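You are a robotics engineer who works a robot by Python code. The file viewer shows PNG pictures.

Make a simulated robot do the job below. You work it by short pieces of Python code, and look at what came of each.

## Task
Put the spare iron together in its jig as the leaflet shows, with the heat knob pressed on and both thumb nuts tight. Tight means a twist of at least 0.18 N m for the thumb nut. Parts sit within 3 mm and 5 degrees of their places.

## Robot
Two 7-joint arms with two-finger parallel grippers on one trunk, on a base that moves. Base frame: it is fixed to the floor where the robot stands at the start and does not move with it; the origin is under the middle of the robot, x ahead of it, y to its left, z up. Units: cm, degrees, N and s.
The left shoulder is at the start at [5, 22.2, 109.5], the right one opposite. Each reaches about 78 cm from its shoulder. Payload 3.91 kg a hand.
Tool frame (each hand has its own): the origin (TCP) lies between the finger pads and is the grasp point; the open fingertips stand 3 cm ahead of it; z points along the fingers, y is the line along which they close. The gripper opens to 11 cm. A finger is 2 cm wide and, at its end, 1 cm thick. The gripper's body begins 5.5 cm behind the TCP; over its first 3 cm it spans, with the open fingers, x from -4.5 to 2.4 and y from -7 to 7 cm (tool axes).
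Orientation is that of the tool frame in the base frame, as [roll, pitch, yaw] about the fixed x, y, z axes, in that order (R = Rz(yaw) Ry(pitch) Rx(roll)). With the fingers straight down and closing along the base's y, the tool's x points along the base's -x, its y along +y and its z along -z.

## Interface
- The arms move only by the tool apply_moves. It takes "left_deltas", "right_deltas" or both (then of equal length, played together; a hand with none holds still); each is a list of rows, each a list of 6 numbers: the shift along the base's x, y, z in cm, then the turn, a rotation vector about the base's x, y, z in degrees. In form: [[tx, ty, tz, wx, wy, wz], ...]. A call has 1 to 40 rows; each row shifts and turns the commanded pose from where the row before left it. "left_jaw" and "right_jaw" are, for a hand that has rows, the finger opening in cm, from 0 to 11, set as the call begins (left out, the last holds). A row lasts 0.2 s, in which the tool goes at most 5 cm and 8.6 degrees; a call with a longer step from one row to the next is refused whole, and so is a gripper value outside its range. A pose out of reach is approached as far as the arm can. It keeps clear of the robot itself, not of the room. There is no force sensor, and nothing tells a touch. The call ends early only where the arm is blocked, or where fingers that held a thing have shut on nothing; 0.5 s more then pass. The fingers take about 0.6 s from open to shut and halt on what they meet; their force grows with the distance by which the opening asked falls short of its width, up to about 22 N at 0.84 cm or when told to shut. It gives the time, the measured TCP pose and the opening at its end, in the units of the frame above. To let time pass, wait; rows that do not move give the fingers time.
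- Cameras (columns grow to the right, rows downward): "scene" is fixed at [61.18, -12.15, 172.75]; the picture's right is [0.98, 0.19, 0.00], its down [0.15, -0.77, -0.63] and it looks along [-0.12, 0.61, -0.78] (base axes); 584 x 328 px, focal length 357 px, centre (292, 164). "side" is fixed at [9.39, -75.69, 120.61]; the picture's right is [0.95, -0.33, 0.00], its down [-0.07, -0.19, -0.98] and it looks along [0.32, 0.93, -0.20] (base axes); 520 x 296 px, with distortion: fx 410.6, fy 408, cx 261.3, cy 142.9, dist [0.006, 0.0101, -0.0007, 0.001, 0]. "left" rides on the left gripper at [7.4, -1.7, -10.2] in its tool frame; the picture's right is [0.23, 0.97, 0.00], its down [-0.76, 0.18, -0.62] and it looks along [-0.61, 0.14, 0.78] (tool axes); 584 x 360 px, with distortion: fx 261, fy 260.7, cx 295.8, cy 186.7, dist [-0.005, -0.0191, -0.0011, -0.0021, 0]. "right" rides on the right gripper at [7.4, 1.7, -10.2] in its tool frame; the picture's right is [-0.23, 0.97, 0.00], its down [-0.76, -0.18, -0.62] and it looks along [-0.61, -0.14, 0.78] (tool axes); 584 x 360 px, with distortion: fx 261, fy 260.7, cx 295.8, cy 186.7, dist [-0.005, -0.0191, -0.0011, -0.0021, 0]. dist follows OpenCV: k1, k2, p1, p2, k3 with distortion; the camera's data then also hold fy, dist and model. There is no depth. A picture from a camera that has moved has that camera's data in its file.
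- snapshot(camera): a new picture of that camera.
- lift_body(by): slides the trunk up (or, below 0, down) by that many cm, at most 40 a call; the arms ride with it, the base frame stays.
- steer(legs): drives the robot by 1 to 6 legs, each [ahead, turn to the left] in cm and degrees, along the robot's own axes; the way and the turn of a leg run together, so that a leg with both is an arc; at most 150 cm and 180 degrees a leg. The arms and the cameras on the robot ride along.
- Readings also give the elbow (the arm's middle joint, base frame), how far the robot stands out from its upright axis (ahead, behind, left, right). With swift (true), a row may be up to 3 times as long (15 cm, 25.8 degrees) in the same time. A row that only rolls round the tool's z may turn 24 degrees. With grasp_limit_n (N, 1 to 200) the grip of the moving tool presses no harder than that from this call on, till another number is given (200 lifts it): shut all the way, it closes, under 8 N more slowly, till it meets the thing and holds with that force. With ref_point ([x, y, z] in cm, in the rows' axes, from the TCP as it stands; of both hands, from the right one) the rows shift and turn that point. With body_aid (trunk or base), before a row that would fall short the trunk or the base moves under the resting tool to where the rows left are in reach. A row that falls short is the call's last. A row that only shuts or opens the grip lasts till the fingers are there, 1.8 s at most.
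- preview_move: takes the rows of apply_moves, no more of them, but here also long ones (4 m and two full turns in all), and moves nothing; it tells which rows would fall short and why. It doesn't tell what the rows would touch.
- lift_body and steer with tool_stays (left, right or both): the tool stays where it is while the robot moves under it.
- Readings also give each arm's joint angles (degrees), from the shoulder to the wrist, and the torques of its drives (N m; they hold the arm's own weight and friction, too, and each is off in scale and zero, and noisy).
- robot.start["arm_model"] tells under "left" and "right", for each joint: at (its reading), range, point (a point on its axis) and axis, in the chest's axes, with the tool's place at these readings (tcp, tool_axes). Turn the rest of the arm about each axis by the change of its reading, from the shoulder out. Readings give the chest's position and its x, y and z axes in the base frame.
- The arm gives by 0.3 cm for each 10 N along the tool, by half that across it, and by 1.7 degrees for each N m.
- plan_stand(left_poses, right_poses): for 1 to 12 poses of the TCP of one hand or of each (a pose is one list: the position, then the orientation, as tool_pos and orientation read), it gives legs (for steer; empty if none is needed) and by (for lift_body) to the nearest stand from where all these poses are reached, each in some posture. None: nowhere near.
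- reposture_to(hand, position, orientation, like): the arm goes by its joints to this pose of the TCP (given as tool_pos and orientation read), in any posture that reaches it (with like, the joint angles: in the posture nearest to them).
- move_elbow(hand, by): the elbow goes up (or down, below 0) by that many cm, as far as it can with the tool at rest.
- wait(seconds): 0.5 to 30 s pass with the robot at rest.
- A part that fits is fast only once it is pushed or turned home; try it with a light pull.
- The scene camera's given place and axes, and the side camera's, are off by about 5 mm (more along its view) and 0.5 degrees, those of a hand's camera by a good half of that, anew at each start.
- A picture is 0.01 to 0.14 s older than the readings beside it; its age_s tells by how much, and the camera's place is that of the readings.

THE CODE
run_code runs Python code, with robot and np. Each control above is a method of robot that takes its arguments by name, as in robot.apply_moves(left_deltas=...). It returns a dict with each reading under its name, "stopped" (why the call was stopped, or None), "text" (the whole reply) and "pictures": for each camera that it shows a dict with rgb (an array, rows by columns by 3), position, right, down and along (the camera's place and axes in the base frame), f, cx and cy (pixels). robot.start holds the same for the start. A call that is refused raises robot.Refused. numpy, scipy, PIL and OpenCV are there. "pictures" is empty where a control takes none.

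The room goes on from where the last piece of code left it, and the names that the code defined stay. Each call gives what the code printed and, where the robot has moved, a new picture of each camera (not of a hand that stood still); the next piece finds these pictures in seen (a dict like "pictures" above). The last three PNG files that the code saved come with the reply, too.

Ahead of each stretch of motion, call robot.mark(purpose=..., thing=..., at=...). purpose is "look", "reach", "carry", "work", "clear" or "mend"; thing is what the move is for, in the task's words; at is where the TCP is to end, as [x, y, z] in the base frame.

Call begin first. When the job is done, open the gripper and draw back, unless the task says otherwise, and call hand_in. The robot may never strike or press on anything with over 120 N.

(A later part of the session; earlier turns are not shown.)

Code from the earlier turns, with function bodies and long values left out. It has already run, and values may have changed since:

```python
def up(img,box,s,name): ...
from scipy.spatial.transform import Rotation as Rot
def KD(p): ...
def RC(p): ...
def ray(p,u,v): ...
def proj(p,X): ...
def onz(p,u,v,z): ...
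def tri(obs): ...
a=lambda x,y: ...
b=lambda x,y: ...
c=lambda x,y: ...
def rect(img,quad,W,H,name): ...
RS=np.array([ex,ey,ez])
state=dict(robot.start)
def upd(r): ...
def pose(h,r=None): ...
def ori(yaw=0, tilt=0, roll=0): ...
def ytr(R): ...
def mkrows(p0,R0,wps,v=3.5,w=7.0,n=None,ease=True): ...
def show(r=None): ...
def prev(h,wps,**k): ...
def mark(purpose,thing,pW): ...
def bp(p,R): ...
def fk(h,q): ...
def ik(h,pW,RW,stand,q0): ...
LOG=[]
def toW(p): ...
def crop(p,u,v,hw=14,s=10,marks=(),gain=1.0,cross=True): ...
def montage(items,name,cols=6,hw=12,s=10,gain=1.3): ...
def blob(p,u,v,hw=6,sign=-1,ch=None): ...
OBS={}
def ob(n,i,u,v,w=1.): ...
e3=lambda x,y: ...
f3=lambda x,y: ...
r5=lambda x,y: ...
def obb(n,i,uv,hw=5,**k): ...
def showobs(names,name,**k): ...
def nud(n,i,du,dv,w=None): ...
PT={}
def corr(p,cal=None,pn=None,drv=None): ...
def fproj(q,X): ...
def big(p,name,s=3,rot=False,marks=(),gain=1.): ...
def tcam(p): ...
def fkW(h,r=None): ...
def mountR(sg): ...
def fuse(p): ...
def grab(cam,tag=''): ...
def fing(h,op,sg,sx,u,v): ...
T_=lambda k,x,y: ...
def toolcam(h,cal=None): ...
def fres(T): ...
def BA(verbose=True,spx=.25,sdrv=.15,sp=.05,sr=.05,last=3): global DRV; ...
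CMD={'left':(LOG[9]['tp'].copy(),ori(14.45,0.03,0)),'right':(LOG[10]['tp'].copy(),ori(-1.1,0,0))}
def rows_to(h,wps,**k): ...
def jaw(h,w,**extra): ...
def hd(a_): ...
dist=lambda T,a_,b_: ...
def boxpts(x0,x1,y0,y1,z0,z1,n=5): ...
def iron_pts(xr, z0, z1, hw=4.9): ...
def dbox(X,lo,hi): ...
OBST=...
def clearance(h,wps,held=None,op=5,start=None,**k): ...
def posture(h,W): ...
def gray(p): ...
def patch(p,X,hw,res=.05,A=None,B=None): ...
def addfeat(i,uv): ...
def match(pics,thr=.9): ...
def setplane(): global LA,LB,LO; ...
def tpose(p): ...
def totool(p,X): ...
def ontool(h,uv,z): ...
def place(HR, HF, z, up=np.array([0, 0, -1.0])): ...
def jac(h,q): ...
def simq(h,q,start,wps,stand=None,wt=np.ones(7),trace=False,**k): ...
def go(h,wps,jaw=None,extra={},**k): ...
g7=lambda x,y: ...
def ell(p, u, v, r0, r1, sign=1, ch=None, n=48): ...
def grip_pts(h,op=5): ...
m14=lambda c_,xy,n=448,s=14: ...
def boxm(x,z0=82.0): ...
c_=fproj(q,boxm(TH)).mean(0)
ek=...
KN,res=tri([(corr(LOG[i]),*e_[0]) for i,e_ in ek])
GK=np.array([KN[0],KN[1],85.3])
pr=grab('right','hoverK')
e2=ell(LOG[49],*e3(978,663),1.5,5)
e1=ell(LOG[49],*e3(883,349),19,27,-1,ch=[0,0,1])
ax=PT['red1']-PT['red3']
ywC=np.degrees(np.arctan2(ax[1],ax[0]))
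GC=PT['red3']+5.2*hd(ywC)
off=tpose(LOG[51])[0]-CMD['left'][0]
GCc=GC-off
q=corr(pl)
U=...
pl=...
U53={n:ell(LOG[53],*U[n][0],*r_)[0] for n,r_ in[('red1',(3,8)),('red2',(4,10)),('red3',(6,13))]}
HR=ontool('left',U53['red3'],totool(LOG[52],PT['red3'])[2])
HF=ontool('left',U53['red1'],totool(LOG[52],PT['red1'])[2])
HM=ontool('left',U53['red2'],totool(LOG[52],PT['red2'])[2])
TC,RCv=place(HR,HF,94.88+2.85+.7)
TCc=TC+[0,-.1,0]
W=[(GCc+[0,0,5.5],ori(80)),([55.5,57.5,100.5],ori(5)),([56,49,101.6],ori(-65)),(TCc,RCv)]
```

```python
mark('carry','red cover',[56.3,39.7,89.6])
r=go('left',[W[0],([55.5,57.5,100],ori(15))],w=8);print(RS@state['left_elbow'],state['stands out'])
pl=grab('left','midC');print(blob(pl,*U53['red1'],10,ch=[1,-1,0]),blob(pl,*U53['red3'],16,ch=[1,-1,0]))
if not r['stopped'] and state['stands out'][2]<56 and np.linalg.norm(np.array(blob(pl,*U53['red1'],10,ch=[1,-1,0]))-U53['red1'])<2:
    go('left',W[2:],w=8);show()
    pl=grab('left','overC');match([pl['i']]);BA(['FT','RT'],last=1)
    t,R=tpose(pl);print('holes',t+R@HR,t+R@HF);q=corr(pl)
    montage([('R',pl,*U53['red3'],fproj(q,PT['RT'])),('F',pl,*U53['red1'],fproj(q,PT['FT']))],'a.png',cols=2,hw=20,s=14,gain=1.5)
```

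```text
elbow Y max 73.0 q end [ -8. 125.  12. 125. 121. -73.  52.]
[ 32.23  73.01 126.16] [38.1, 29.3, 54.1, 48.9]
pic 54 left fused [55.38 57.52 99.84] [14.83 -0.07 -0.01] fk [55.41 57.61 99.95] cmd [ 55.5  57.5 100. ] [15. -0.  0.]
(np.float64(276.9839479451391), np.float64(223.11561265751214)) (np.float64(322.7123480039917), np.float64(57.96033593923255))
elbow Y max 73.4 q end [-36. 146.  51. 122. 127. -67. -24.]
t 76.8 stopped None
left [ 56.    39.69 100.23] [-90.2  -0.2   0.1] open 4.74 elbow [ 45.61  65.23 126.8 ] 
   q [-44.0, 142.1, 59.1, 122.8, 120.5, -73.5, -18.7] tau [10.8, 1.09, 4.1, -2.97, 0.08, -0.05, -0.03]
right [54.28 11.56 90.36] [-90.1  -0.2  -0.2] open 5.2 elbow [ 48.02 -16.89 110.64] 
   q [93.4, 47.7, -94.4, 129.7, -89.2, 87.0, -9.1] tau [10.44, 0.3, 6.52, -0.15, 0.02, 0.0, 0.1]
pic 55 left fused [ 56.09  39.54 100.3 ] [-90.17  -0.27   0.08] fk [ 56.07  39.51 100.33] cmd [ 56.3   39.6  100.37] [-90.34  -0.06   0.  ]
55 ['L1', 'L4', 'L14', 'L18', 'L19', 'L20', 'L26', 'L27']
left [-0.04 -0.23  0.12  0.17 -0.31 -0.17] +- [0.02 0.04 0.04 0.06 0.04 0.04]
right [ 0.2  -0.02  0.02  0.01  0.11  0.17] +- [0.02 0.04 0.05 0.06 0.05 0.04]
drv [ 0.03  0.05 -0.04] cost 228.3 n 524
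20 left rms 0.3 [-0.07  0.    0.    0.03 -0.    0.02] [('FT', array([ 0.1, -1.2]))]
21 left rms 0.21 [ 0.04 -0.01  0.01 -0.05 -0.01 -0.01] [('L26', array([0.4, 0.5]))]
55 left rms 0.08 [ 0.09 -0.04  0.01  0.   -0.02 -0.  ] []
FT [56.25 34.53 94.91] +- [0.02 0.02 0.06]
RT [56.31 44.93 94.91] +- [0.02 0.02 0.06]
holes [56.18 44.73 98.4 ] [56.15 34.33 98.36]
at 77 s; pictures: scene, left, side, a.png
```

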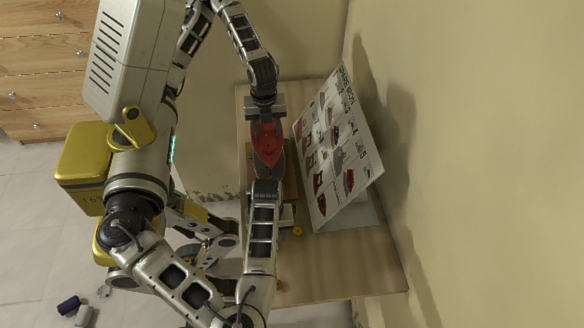

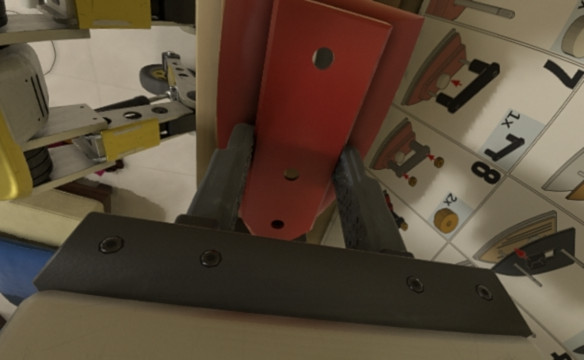

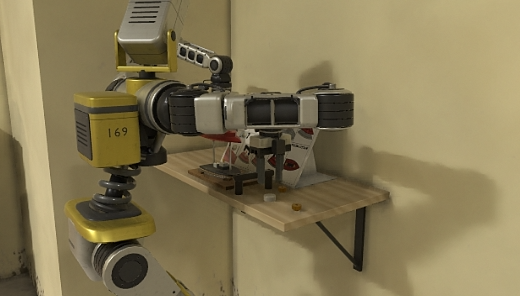

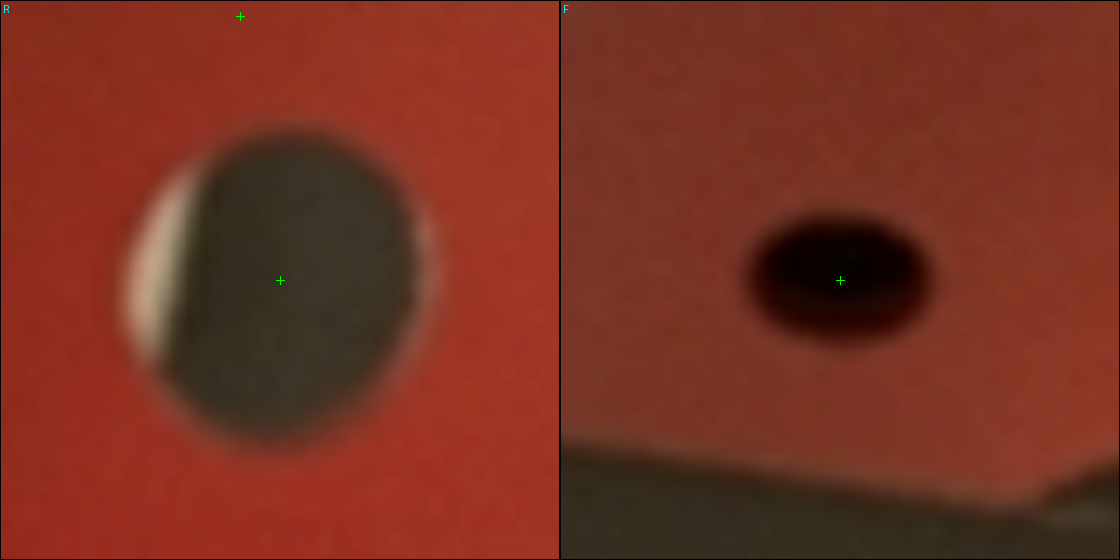

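```python
def fix(p,HR,HF):
    t,R=tpose(p);a_=t+R@HR;b_=t+R@HF;e=((PT['RT']+PT['FT'])-(a_+b_))/2;e[2]=0
    an=lambda d:np.degrees(np.arctan2(d[1],d[0]));dy=an(PT['FT']-PT['RT'])-an(b_-a_);print('holes',a_,b_,'fix',e,round(dy,2));return e,dy
rz=lambda a_,R:Rot.from_euler('z',a_,degrees=True).as_matrix()@R
e,dy=fix(pl,HR,HF);T5=TCc+e;R5=rz(dy,RCv)
go('left',[(T5+[0,0,-.5],R5),(T5+[0,0,-2.8],R5)],v=1.0)
pl=grab('left','overC2');match([pl['i']]);BA([],last=1);e,dy=fix(pl,HR,HF);q=corr(pl);show()
montage([('R',pl,*U53['red3'],fproj(q,PT['RT'])),('F',pl,*U53['red1'],fproj(q,PT['FT']))],'a.png',cols=2,hw=20,s=14,gain=1.8)
```

```text
holes [56.18 44.73 98.4 ] [56.15 34.33 98.36] fix [0.11 0.2  0.  ] -0.17
elbow Y max 65.6 q end [-47. 142.  57. 124. 117. -70. -18.]
pic 56 left fused [56.28 39.75 97.51] [-90.09  -0.2    0.07] fk [56.17 39.78 97.55] cmd [56.41 39.79 97.57] [-90.51  -0.06   0.  ]
56 ['L4', 'L14', 'L18', 'L19', 'L20', 'L27']
left [-0.04 -0.23  0.12  0.16 -0.31 -0.17] +- [0.02 0.04 0.04 0.05 0.04 0.04]
right [ 0.2  -0.03  0.02  0.02  0.1   0.17] +- [0.02 0.04 0.05 0.06 0.05 0.04]
drv [ 0.03  0.04 -0.03] cost 233.4 n 536
20 left rms 0.3 [-0.07 -0.    0.    0.03 -0.    0.02] [('FT', array([ 0.1, -1.2]))]
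21 left rms 0.22 [ 0.04 -0.02  0.01 -0.05 -0.01 -0.01] [('L26', array([0.4, 0.5]))]
56 left rms 0.13 [ 0.04  0.02 -0.    0.02 -0.01 -0.01] []
holes [56.31 45.01 95.59] [56.29 34.61 95.56] fix [-0.03 -0.08  0.  ] -0.24
t 77.9 stopped None
left [56.36 39.76 97.54] [-90.1  -0.2   0.2] open 4.74 elbow [ 46.39  65.21 125.53] 
   q [-46.5, 142.3, 56.3, 124.5, 116.4, -69.6, -17.3] tau [10.59, 0.79, 4.65, -2.57, -0.04, -0.03, -0.02]
right [54.29 11.55 90.37] [-90.1  -0.2  -0.2] open 5.2 elbow [ 48.02 -16.89 110.64] 
   q [93.4, 47.7, -94.4, 129.7, -89.2, 87.0, -9.1] tau [10.78, -0.04, 6.71, 0.0, -0.03, -0.04, 0.14]
at 78 s; pictures: scene, left, side, a.png
```

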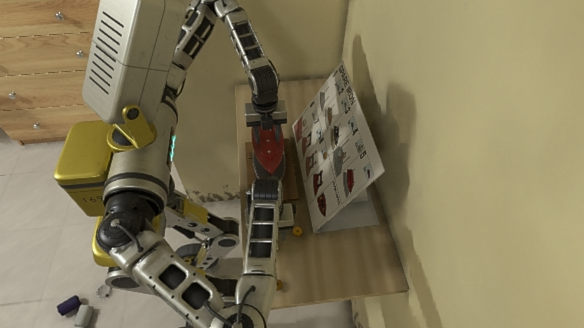

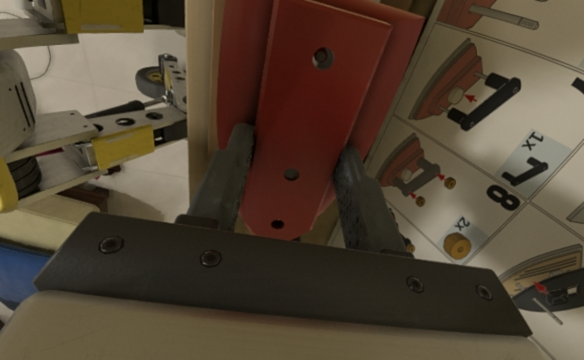

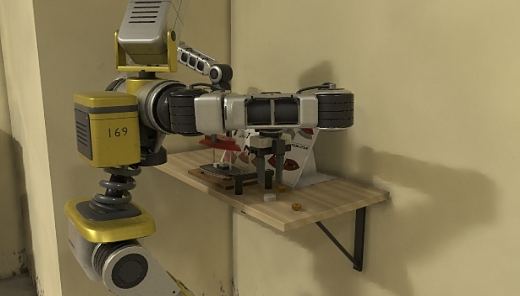

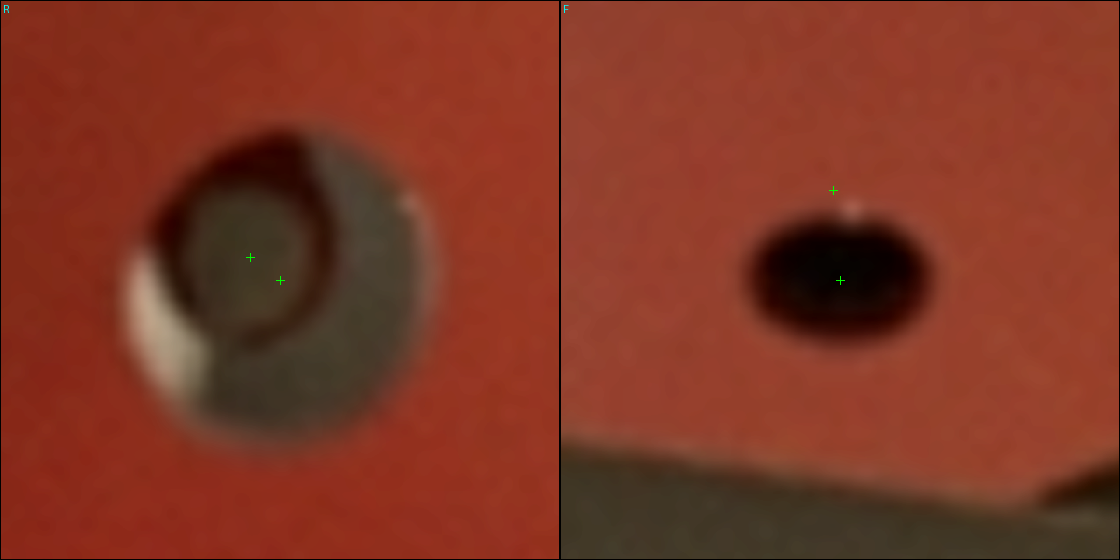

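```python
ob('RT',56,*m14(U53['red3'],(243,260),280,14),.8)
T6=T5+e+[-.01,0,0];R6=rz(-.15,R5)
go('left',[(T6+[0,0,-.15],R6),(T6+[0,0,-1.2],R6)],v=.4)
pl=grab('left','inC');match([pl['i']]);BA([],last=1);e,dy=fix(pl,HR,HF);q=corr(pl);show()
montage([('R',pl,*U53['red3'],fproj(q,PT['RT'])),('F',pl,*U53['red1'],fproj(q,PT['FT'])),('M',pl,*U53['red2'])],'a.png',cols=3,hw=20,s=14,gain=1.8)
```

```text
elbow Y max 65.5 q end [-45. 142.  58. 123. 119. -72. -19.]
pic 57 left fused [56.25 39.71 99.17] [-90.71  -0.24   0.13] fk [56.2  39.7  99.23] cmd [56.37 39.71 99.17] [-90.66  -0.06   0.  ]
57 ['L4', 'L14', 'L18', 'L19', 'L20', 'L26', 'L27']
left [-0.04 -0.23  0.12  0.16 -0.31 -0.17] +- [0.02 0.04 0.04 0.05 0.04 0.04]
right [ 0.19 -0.03  0.02  0.02  0.1   0.17] +- [0.02 0.04 0.05 0.06 0.05 0.04]
drv [ 0.03  0.04 -0.03] cost 237.7 n 552
20 left rms 0.31 [-0.07 -0.    0.01  0.03 -0.    0.03] [('FT', array([ 0.1, -1.2]))]
21 left rms 0.23 [ 0.03 -0.02  0.01 -0.05 -0.01 -0.01] [('L26', array([0.5, 0.6]))]
57 left rms 0.11 [ 0.02  0.02 -0.02  0.01  0.    0.  ] []
holes [56.33 44.97 97.23] [56.2  34.57 97.19] fix [ 0.01 -0.04  0.  ] 0.37
t 80.4 stopped None
left [56.28 39.73 99.13] [-90.7  -0.2   0. ] open 4.74 elbow [ 46.16  65.17 126.23] 
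   q [-44.6, 142.1, 57.5, 123.5, 119.0, -71.6, -19.0] tau [10.0, 1.11, 4.24, -2.76, -0.02, -0.02, 0.01]
right [54.29 11.56 90.37] [-90.1  -0.2  -0.2] open 5.2 elbow [ 48.02 -16.89 110.64] 
   q [93.4, 47.7, -94.4, 129.7, -89.2, 87.0, -9.1] tau [10.36, 0.14, 6.1, -0.31, -0.01, -0.05, 0.09]
at 80 s; pictures: scene, left, side, a.png
```

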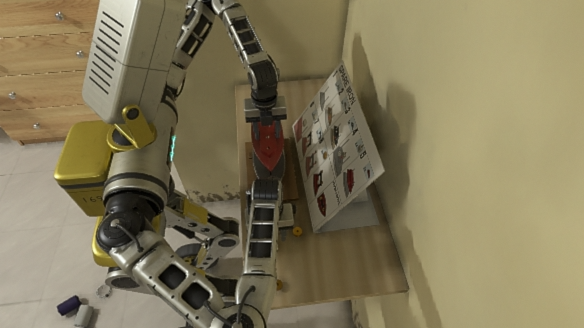

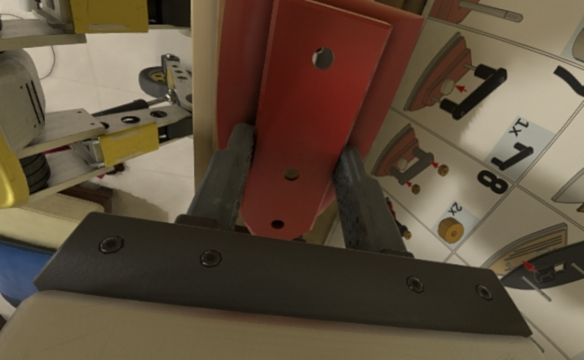

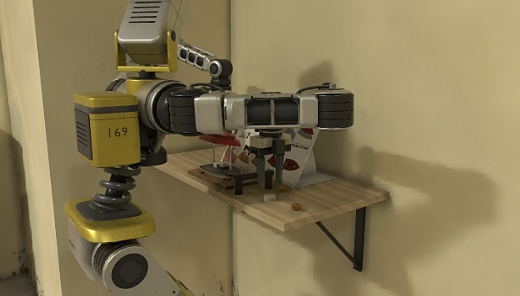

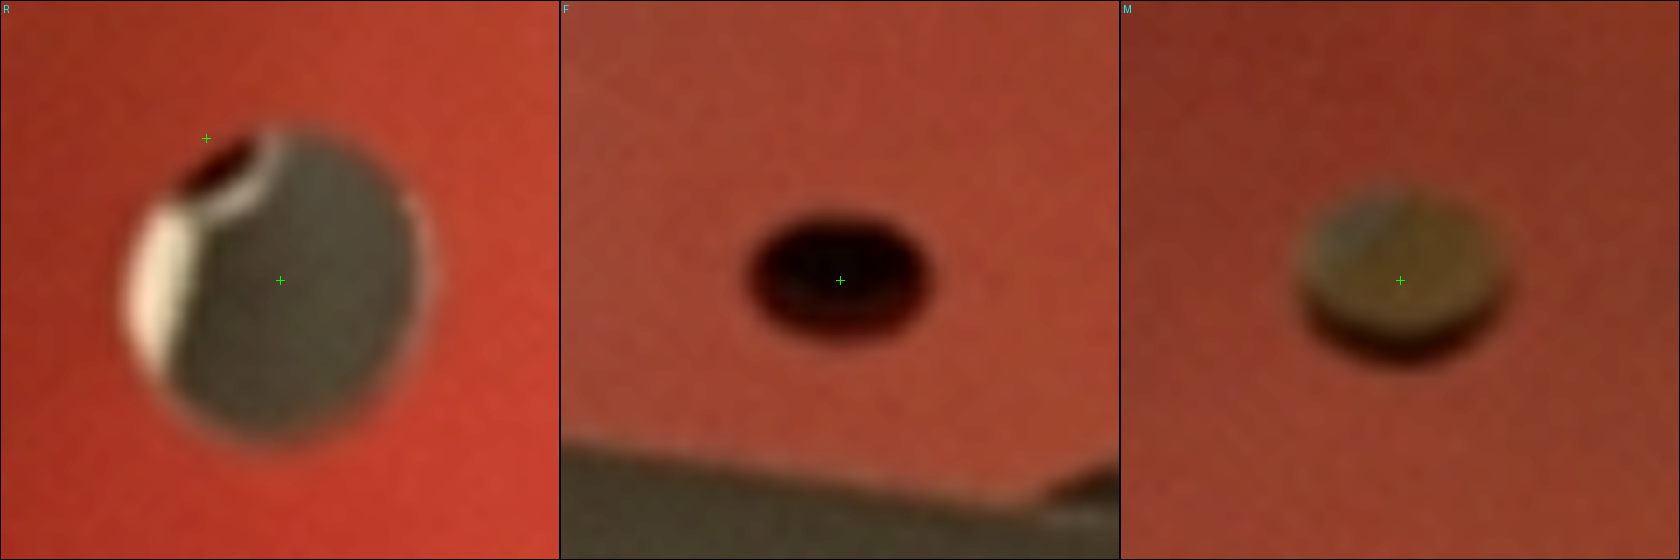

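```python
def atz(p,z): return np.array([p[0],p[1],z])
T7=CMD['left'][0]+[0,-.04,0];R7=rz(.2,R6)
go('left',[(atz(T7,97.4),R7),(atz(T7,96.35),R7)],v=.55)
pl=grab('left','inC');match([pl['i']]);BA([],last=1);e,dy=fix(pl,HR,HF);q=corr(pl);show()
montage([('R',pl,*U53['red3'],fproj(q,PT['RT'])),('F',pl,*U53['red1'],fproj(q,PT['FT'])),('M',pl,*U53['red2'])],'a.png',cols=3,hw=20,s=14,gain=1.8)
```

```text
elbow Y max 65.3 q end [-47. 143.  55. 124. 115. -68. -17.]
pic 58 left fused [56.24 39.7  96.2 ] [-90.7   -0.21   0.11] fk [56.19 39.69 96.29] cmd [56.37 39.67 96.35] [-90.46  -0.06   0.  ]
58 ['L18', 'L19', 'L20', 'L27']
left [-0.04 -0.23  0.12  0.16 -0.31 -0.17] +- [0.02 0.04 0.04 0.05 0.04 0.04]
right [ 0.19 -0.03  0.03  0.02  0.1   0.17] +- [0.02 0.04 0.05 0.06 0.05 0.04]
drv [ 0.03  0.03 -0.03] cost 242.0 n 560
20 left rms 0.31 [-0.08 -0.    0.01  0.03 -0.    0.02] [('FT', array([ 0.1, -1.2]))]
21 left rms 0.23 [ 0.03 -0.02  0.01 -0.05 -0.01 -0.01] [('L26', array([0.5, 0.6]))]
58 left rms 0.13 [ 0.06  0.02  0.   -0.   -0.01  0.01] []
holes [56.36 44.95 94.29] [56.24 34.55 94.26] fix [-0.03 -0.03  0.  ] 0.36
t 82.2 stopped None
left [56.27 39.79 96.12] [-90.7  -0.2   0. ] open 4.74 elbow [ 46.93  64.91 125.59] 
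   q [-47.5, 143.1, 54.8, 124.9, 114.9, -67.5, -17.1] tau [10.25, 1.72, 4.25, -2.35, -0.05, -0.09, -0.02]
right [54.29 11.56 90.37] [-90.1  -0.2  -0.2] open 5.2 elbow [ 48.02 -16.89 110.64] 
   q [93.4, 47.7, -94.4, 129.7, -89.2, 87.0, -9.1] tau [10.48, -0.21, 6.46, -0.35, 0.04, 0.01, 0.14]
at 82 s; pictures: scene, left, side, a.png
```

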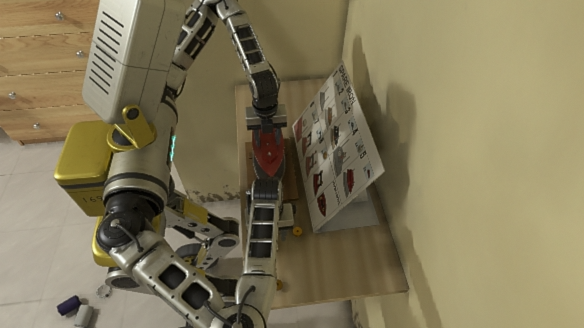

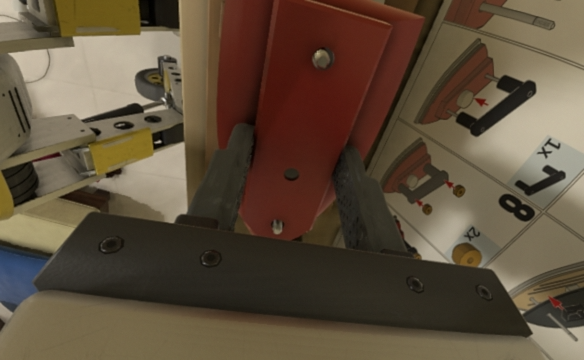

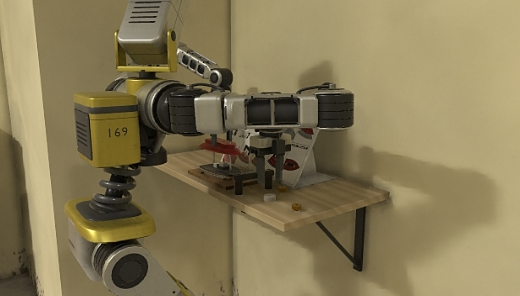

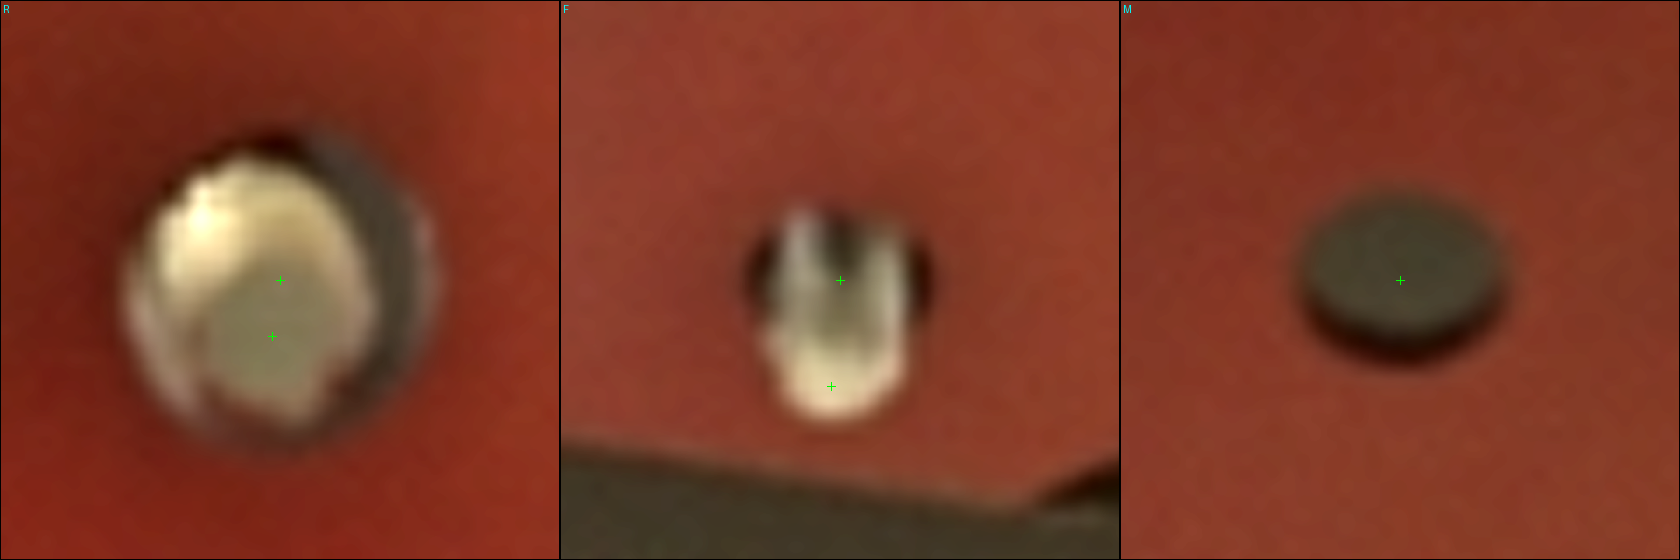

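```python
i=48;q=corr(LOG[i]);obb('t2j',i,fproj(q,PT['t2j'])[0],10,ch=[0,0,1]);obb('t1j',i,fproj(q,PT['t1j'])[0]+[1,0],9,ch=[0,0,1]);del OBS['t1j'][i]
e_=ell(LOG[i],236,247,3,12);print(e_);match([i]);BA([],last=1);q=corr(LOG[i])
print('spindle',onz(q,*m14(c_,(380,614),350,7),88.42),onz(q,*m14(c_,(369,473),350,7),86.97))
T8=atz(T7+[-.03,-.08,0],89.78);R8=rz(.2,R7)
go('left',[(T8,R8)],v=1.1)
pl=grab('left','downC');match([pl['i']]);show();q=corr(pl)
big(pl,'a.png',marks=fproj(q,[PT['RT'],atz(PT['RT'],87.65),atz(PT['FT'],87.65),[56.28,38.57,88.4]]),gain=1.3)
```

```text
(array([236.52, 248.6 ]), (11.2, 22.0))
48 ['L27']
left [-0.04 -0.23  0.12  0.16 -0.31 -0.17] +- [0.02 0.04 0.04 0.05 0.04 0.04]
right [ 0.19 -0.03  0.03  0.02  0.1   0.17] +- [0.02 0.04 0.05 0.06 0.05 0.04]
drv [ 0.03  0.04 -0.03] cost 244.6 n 564
20 left rms 0.31 [-0.08 -0.    0.01  0.03 -0.    0.02] [('FT', array([ 0.1, -1.2]))]
21 left rms 0.23 [ 0.03 -0.02  0.01 -0.05 -0.01 -0.01] [('L26', array([0.5, 0.6]))]
58 left rms 0.13 [ 0.07  0.02  0.01 -0.   -0.01  0.01] []
spindle [56.27 38.6  88.42] [56.25 38.58 86.97]
elbow Y max 64.9 q end [-55. 146.  49. 126. 105. -59. -12.]
pic 59 left fused [56.24 39.68 89.75] [-90.16  -0.25   0.09] fk [56.26 39.73 89.85] cmd [56.34 39.59 89.78] [-90.26  -0.06   0.  ]
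59 []
t 84.0 stopped None
left [56.17 39.74 89.74] [-90.2  -0.2   0. ] open 4.74 elbow [ 49.29  63.93 123.17] 
   q [-55.2, 145.8, 49.6, 126.1, 104.1, -59.5, -11.2] tau [11.07, 0.53, 4.29, -1.54, 0.01, -0.07, -0.07]
right [54.29 11.56 90.37] [-90.1  -0.2  -0.2] open 5.2 elbow [ 47.59 -16.61 110.57] 
   q [93.6, 47.7, -94.3, 129.7, -89.0, 87.1, -9.1] tau [10.51, -0.18, 6.57, -0.33, 0.02, -0.03, 0.12]
at 84 s; pictures: scene, left, side, a.png
```

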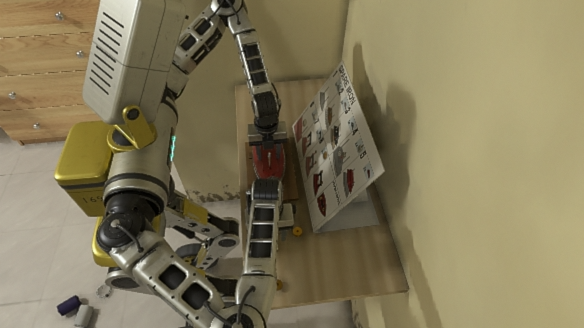

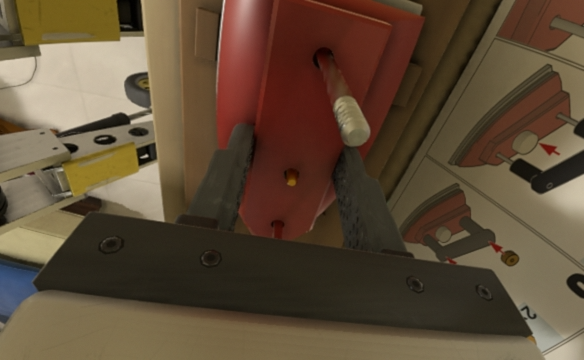

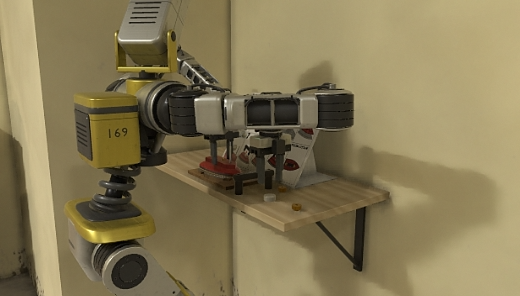

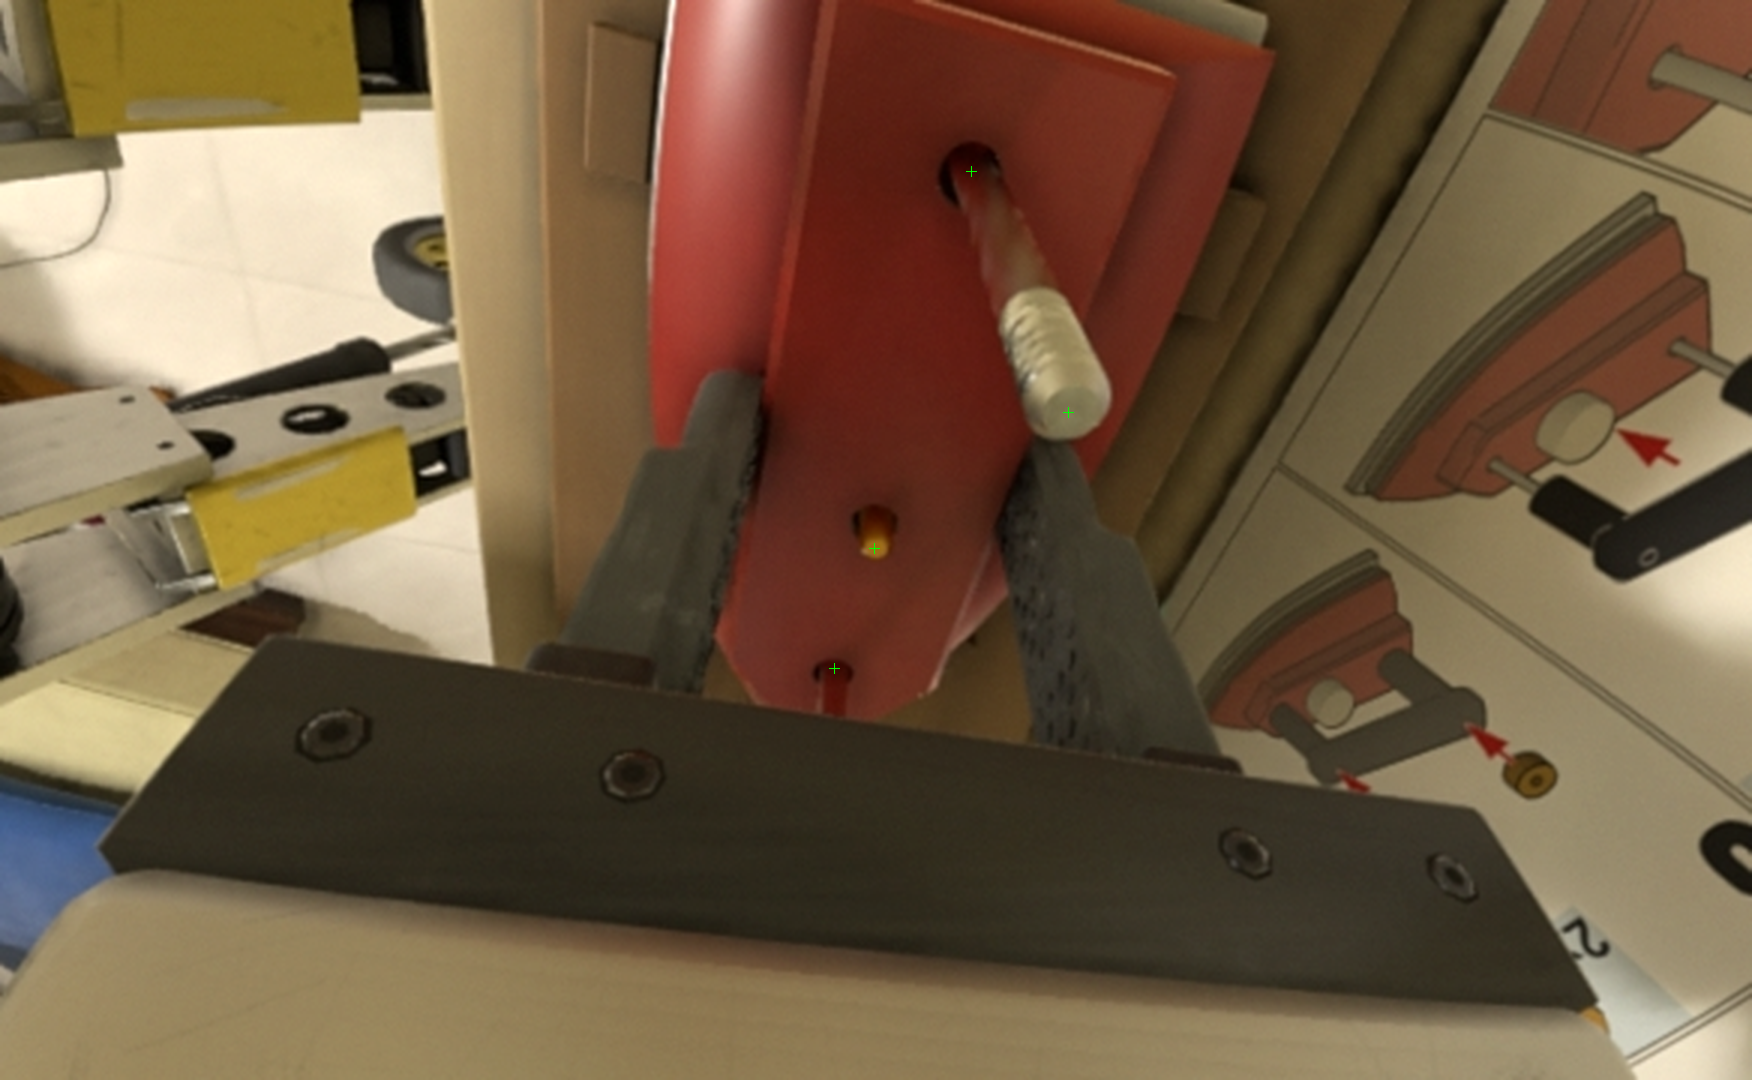

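```python
ob('RT',59,*e3(1069,411),.4)
mark('clear','red cover',atz(T8,100))
jaw('left',6.5)
pl=grab('left','relC')
montage([('59',LOG[59],310,130),('60',pl,310,130)],'a.png',cols=2,hw=110,s=4,gain=1.4)
for P_,y_,t_ in[([66,64,100],-60,0),([66,64,100],-75,15),([67,63,99],-90,22),([68,64,98],-100,25),([64,62,100],-90,25),([70,66,100],-90,0)]:
    W=[(atz(T8,99.3),R8),([59,47,101],ori(-90+(y_+90)*.3,t_*.3)),(P_,ori(y_,t_))]
    o=simq('left',state['left_joint angles'],CMD['left'],W);R=ori(y_,t_)
    print(P_,y_,t_,'elbow',round(max(e_[1] for _,e_ in o),1),np.round(o[-1][0]),np.round(fproj(toolcam('left'),(np.array([[56.3,38.6,88.5],PT['FT'],PT['RT']])-P_)@R)).tolist())
```

```text
opening 6.54 None
pic 60 left fused [56.23 39.68 89.74] [-90.16  -0.23   0.09] fk [56.23 39.73 89.82] cmd [56.34 39.59 89.78] [-90.26  -0.06   0.  ]
[66, 64, 100] -60 0 elbow 74.3 [-41. 118.  43.  95. 110. -87. -35.] [[76.0, 204.0], [26.0, 267.0], [49.0, 215.0]]
[66, 64, 100] -75 15 elbow 76.2 [-44. 109.  49.  93. 116. -84. -56.] [[146.0, 189.0], [125.0, 245.0], [124.0, 209.0]]
[67, 63, 99] -90 22 elbow 75.8 [-52. 112.  53.  86. 125. -84. -76.] [[191.0, 189.0], [182.0, 241.0], [168.0, 213.0]]
[68, 64, 98] -100 25 elbow 75.4 [-58. 115.  54.  78. 129. -88. -92.] [[218.0, 197.0], [215.0, 245.0], [194.0, 224.0]]
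[64, 62, 100] -90 25 elbow 76.9 [-48. 106.  53.  94. 125. -86. -72.] [[216.0, 174.0], [207.0, 225.0], [199.0, 197.0]]
[70, 66, 100] -90 0 elbow 73.5 [-50. 122.  48.  82. 111. -87. -72.] [[154.0, 266.0], [137.0, 325.0], [123.0, 283.0]]
at 85 s; pictures: scene, left, side, a.png
```

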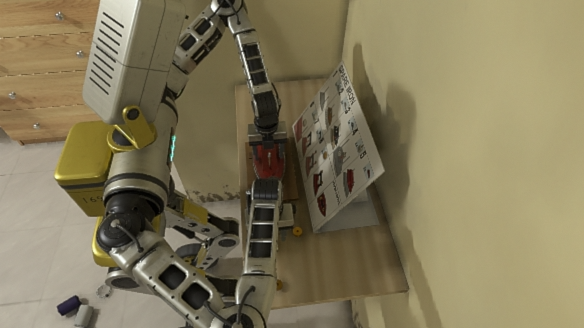

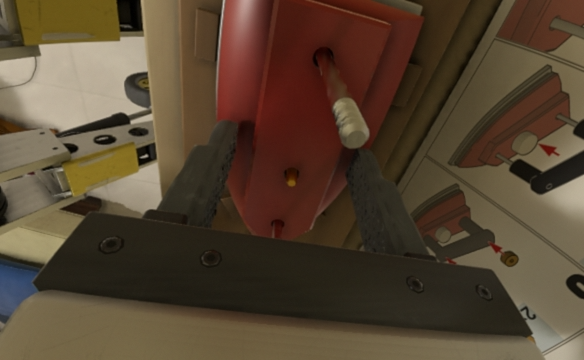

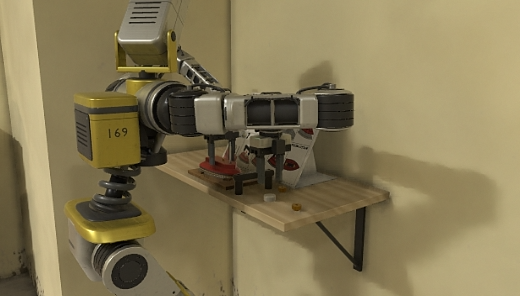

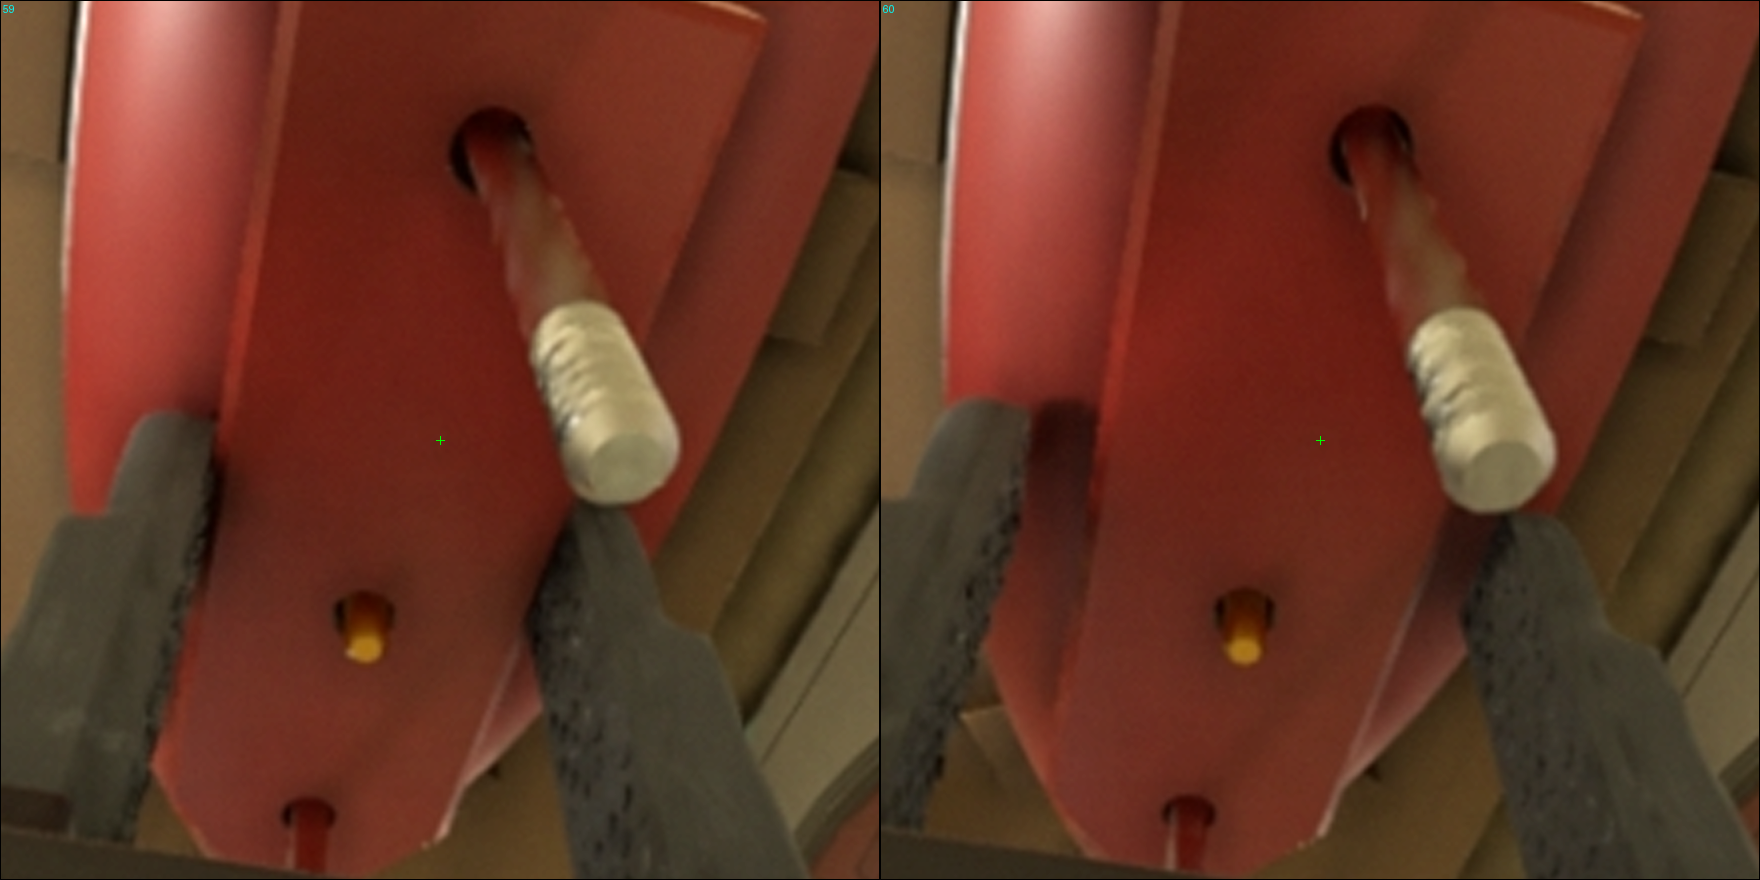

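```python
ob('RT',60,*m14((310,130),(1493-880,477),440,4),.4)
OBST['red']=([51.3,28,84],[61.3,47.5,87.7])
for P_,y_,t_ in[([69.5,63,97],-112,31),([69,62,96],-112,30),([70,62,95],-115,30)]:
    W=[(atz(T8,99),R8),([63.5,52,101],ori(-97,10)),(P_,ori(y_,t_))]
    o=simq('left',state['left_joint angles'],CMD['left'],W);R=ori(y_,t_)
    print(P_,y_,t_,'elbow',np.round([e_[1] for _,e_ in o],1),np.round(o[-1][0]),np.round(fproj(toolcam('left'),(np.array([[56.3,38.6,88.5],PT['FT'],PT['RT']])-P_)@R)).tolist())
    clearance('left',W,op=9);prev('left',W)
```

```text
[69.5, 63, 97] -112 31 elbow [64.3 64.9 65.2 66.4 68.8 71.  72.6 73.5 73.9 73.9 73.3 72.7] [ -66.  122.   58.   66.  136.  -94. -107.] [[247.0, 189.0], [249.0, 235.0], [220.0, 219.0]]
12 rows {'leaf': (1.5, 10), 'wallB': (8.6, 11), 'wallL': (3.8, 11), 'rodF': (1.5, 0), 'rodR': (2.5, 4), 'red': (0.2, 0), 'handle': (15.3, 0), 'jig': (2.9, 0), 'other': (12.5, 0)}
every row is in reach
[69, 62, 96] -112 30 elbow [64.3 64.9 65.2 66.3 68.6 70.8 72.4 73.4 73.9 74.  73.5 73.1] [ -66.  121.   58.   70.  135.  -91. -105.] [[246.0, 196.0], [248.0, 244.0], [218.0, 228.0]]
12 rows {'leaf': (0.9, 10), 'wallB': (9.3, 11), 'wallL': (5.0, 11), 'rodF': (1.5, 0), 'rodR': (2.5, 5), 'red': (0.2, 0), 'handle': (15.3, 0), 'jig': (2.9, 0), 'other': (12.5, 0)}
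every row is in reach
[70, 62, 95] -115 30 elbow [64.3 65.  65.3 66.5 68.9 71.2 72.7 73.4 73.7 73.5 72.8 72.1] [ -69.  124.   58.   66.  135.  -92. -110.] [[248.0, 204.0], [251.0, 252.0], [218.0, 237.0]]
12 rows {'leaf': (0.3, 10), 'wallB': (7.6, 11), 'wallL': (5.1, 11), 'rodF': (1.5, 0), 'rodR': (2.4, 4), 'red': (0.2, 0), 'handle': (15.3, 0), 'jig': (2.9, 0), 'other': (12.5, 0)}
every row is in reach
at 85 s; pictures: scene, side
```

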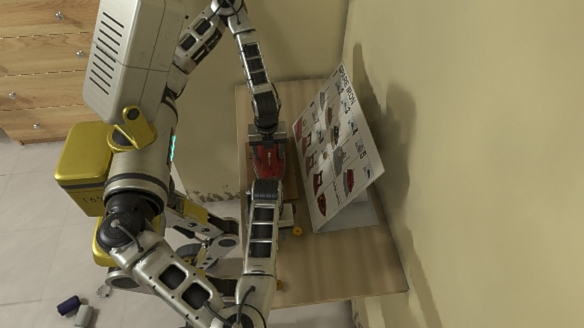

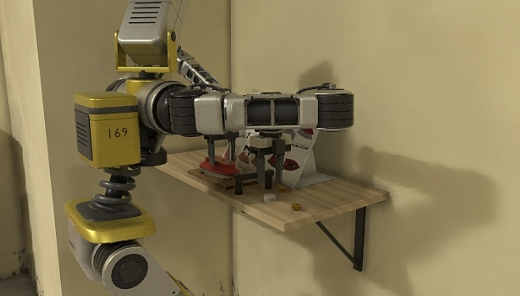

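```python
W=[(atz(T8,99),R8),([62,50,101],ori(-76,2)),([68,63,100],ori(-52,6))]
o=simq('left',state['left_joint angles'],CMD['left'],W);print(np.round([e_[1] for _,e_ in o],1),np.round(o[-1][0]));clearance('left',W,op=6.5)
mark('clear','red cover',W[-1][0])
go('left',W);print(state['stands out'])
pl=grab('left','parkL5');match([pl['i']]);BA(['RT','FT','knob'],last=3)
off=tpose(LOG[49])[0]-CMD['right'][0];print(off)
GK=atz(PT['knob'],85.25);GKc=GK-off;RK=ori(-90,.25,.17)
mark('reach','heat knob',GK)
go('right',[(GKc,RK)],v=2);show()
pr=grab('right','preK');big(pl,'a.png',gain=1.2)
q=corr(pr);ck=fproj(q,PT['knob'])[0];print(ck)
montage([('K',pr,*ck)],'b.png',cols=1,hw=56,s=8,gain=1.4)
```

```text
[64.3 64.9 65.2 65.8 67.7 69.7 71.1 72.2 73.  73.6 74.  74.2] [-43. 118.  45.  93. 113. -82. -29.]
12 rows {'leaf': (5.2, 9), 'wallB': (13.4, 11), 'wallL': (10.6, 11), 'rodF': (1.5, 0), 'rodR': (2.6, 4), 'red': (0.2, 0), 'handle': (15.3, 0), 'jig': (2.9, 0), 'other': (12.5, 0)}
elbow Y max 74.2 q end [-43. 118.  45.  93. 113. -82. -29.]
[50.7, 29.3, 54.6, 48.9]
pic 61 left fused [67.99 63.2  99.93] [-51.59   5.87  -0.14] fk [ 68.01  63.19 100.04] cmd [ 68.  63. 100.] [-52.   6.   0.]
61 ['L8']
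left [-0.04 -0.23  0.12  0.16 -0.31 -0.17] +- [0.02 0.04 0.04 0.05 0.04 0.04]
right [ 0.19 -0.03  0.03  0.02  0.1   0.17] +- [0.02 0.04 0.05 0.06 0.05 0.04]
drv [ 0.03  0.03 -0.03] cost 246.9 n 570
20 left rms 0.31 [-0.08 -0.    0.01  0.03 -0.    0.03] [('FT', array([ 0.1, -1.2]))]
21 left rms 0.23 [ 0.03 -0.02  0.01 -0.05 -0.01 -0.01] [('L26', array([0.5, 0.6]))]
59 left rms 0.03 [-0.01 -0.01  0.    0.   -0.    0.  ] []
60 left rms 0.12 [ 0.04  0.04 -0.01 -0.    0.   -0.  ] []
61 left rms 0.05 [-0.   -0.03  0.02 -0.01 -0.   -0.  ] []
FT [56.24 34.53 94.9 ] +- [0.02 0.02 0.06]
RT [56.3  44.92 94.9 ] +- [0.01 0.02 0.06]
knob [54.2  11.36 83.14] +- [0.04 0.04 0.09]
[0.05 0.01 0.07]
t 88.7 stopped None
left [68.02 63.19 99.96] [-51.8   5.9  -0.2] open 6.54 elbow [ 39.49  74.36 119.77] 
   q [-43.1, 118.2, 44.3, 92.5, 113.0, -81.8, -29.2] tau [10.95, 6.9, 5.59, -2.2, 0.06, -0.01, -0.02]
right [54.02 11.44 85.29] [-90.1  -0.    0.1] open 5.2 elbow [ 47.62 -16.39 108.63] 
   q [88.5, 47.0, -100.1, 129.1, -98.0, 82.0, -8.2] tau [10.8, 0.81, 6.54, 0.62, -0.09, -0.03, 0.15]
pic 62 right fused [54.08 11.33 85.25] [-90.12  -0.05   0.09] fk [54.09 11.23 85.23] cmd [54.15 11.35 85.18] [-90.     0.25   0.17]
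[294.84 154.16]
at 89 s; pictures: scene, right, left, side, a.png, b.png
```

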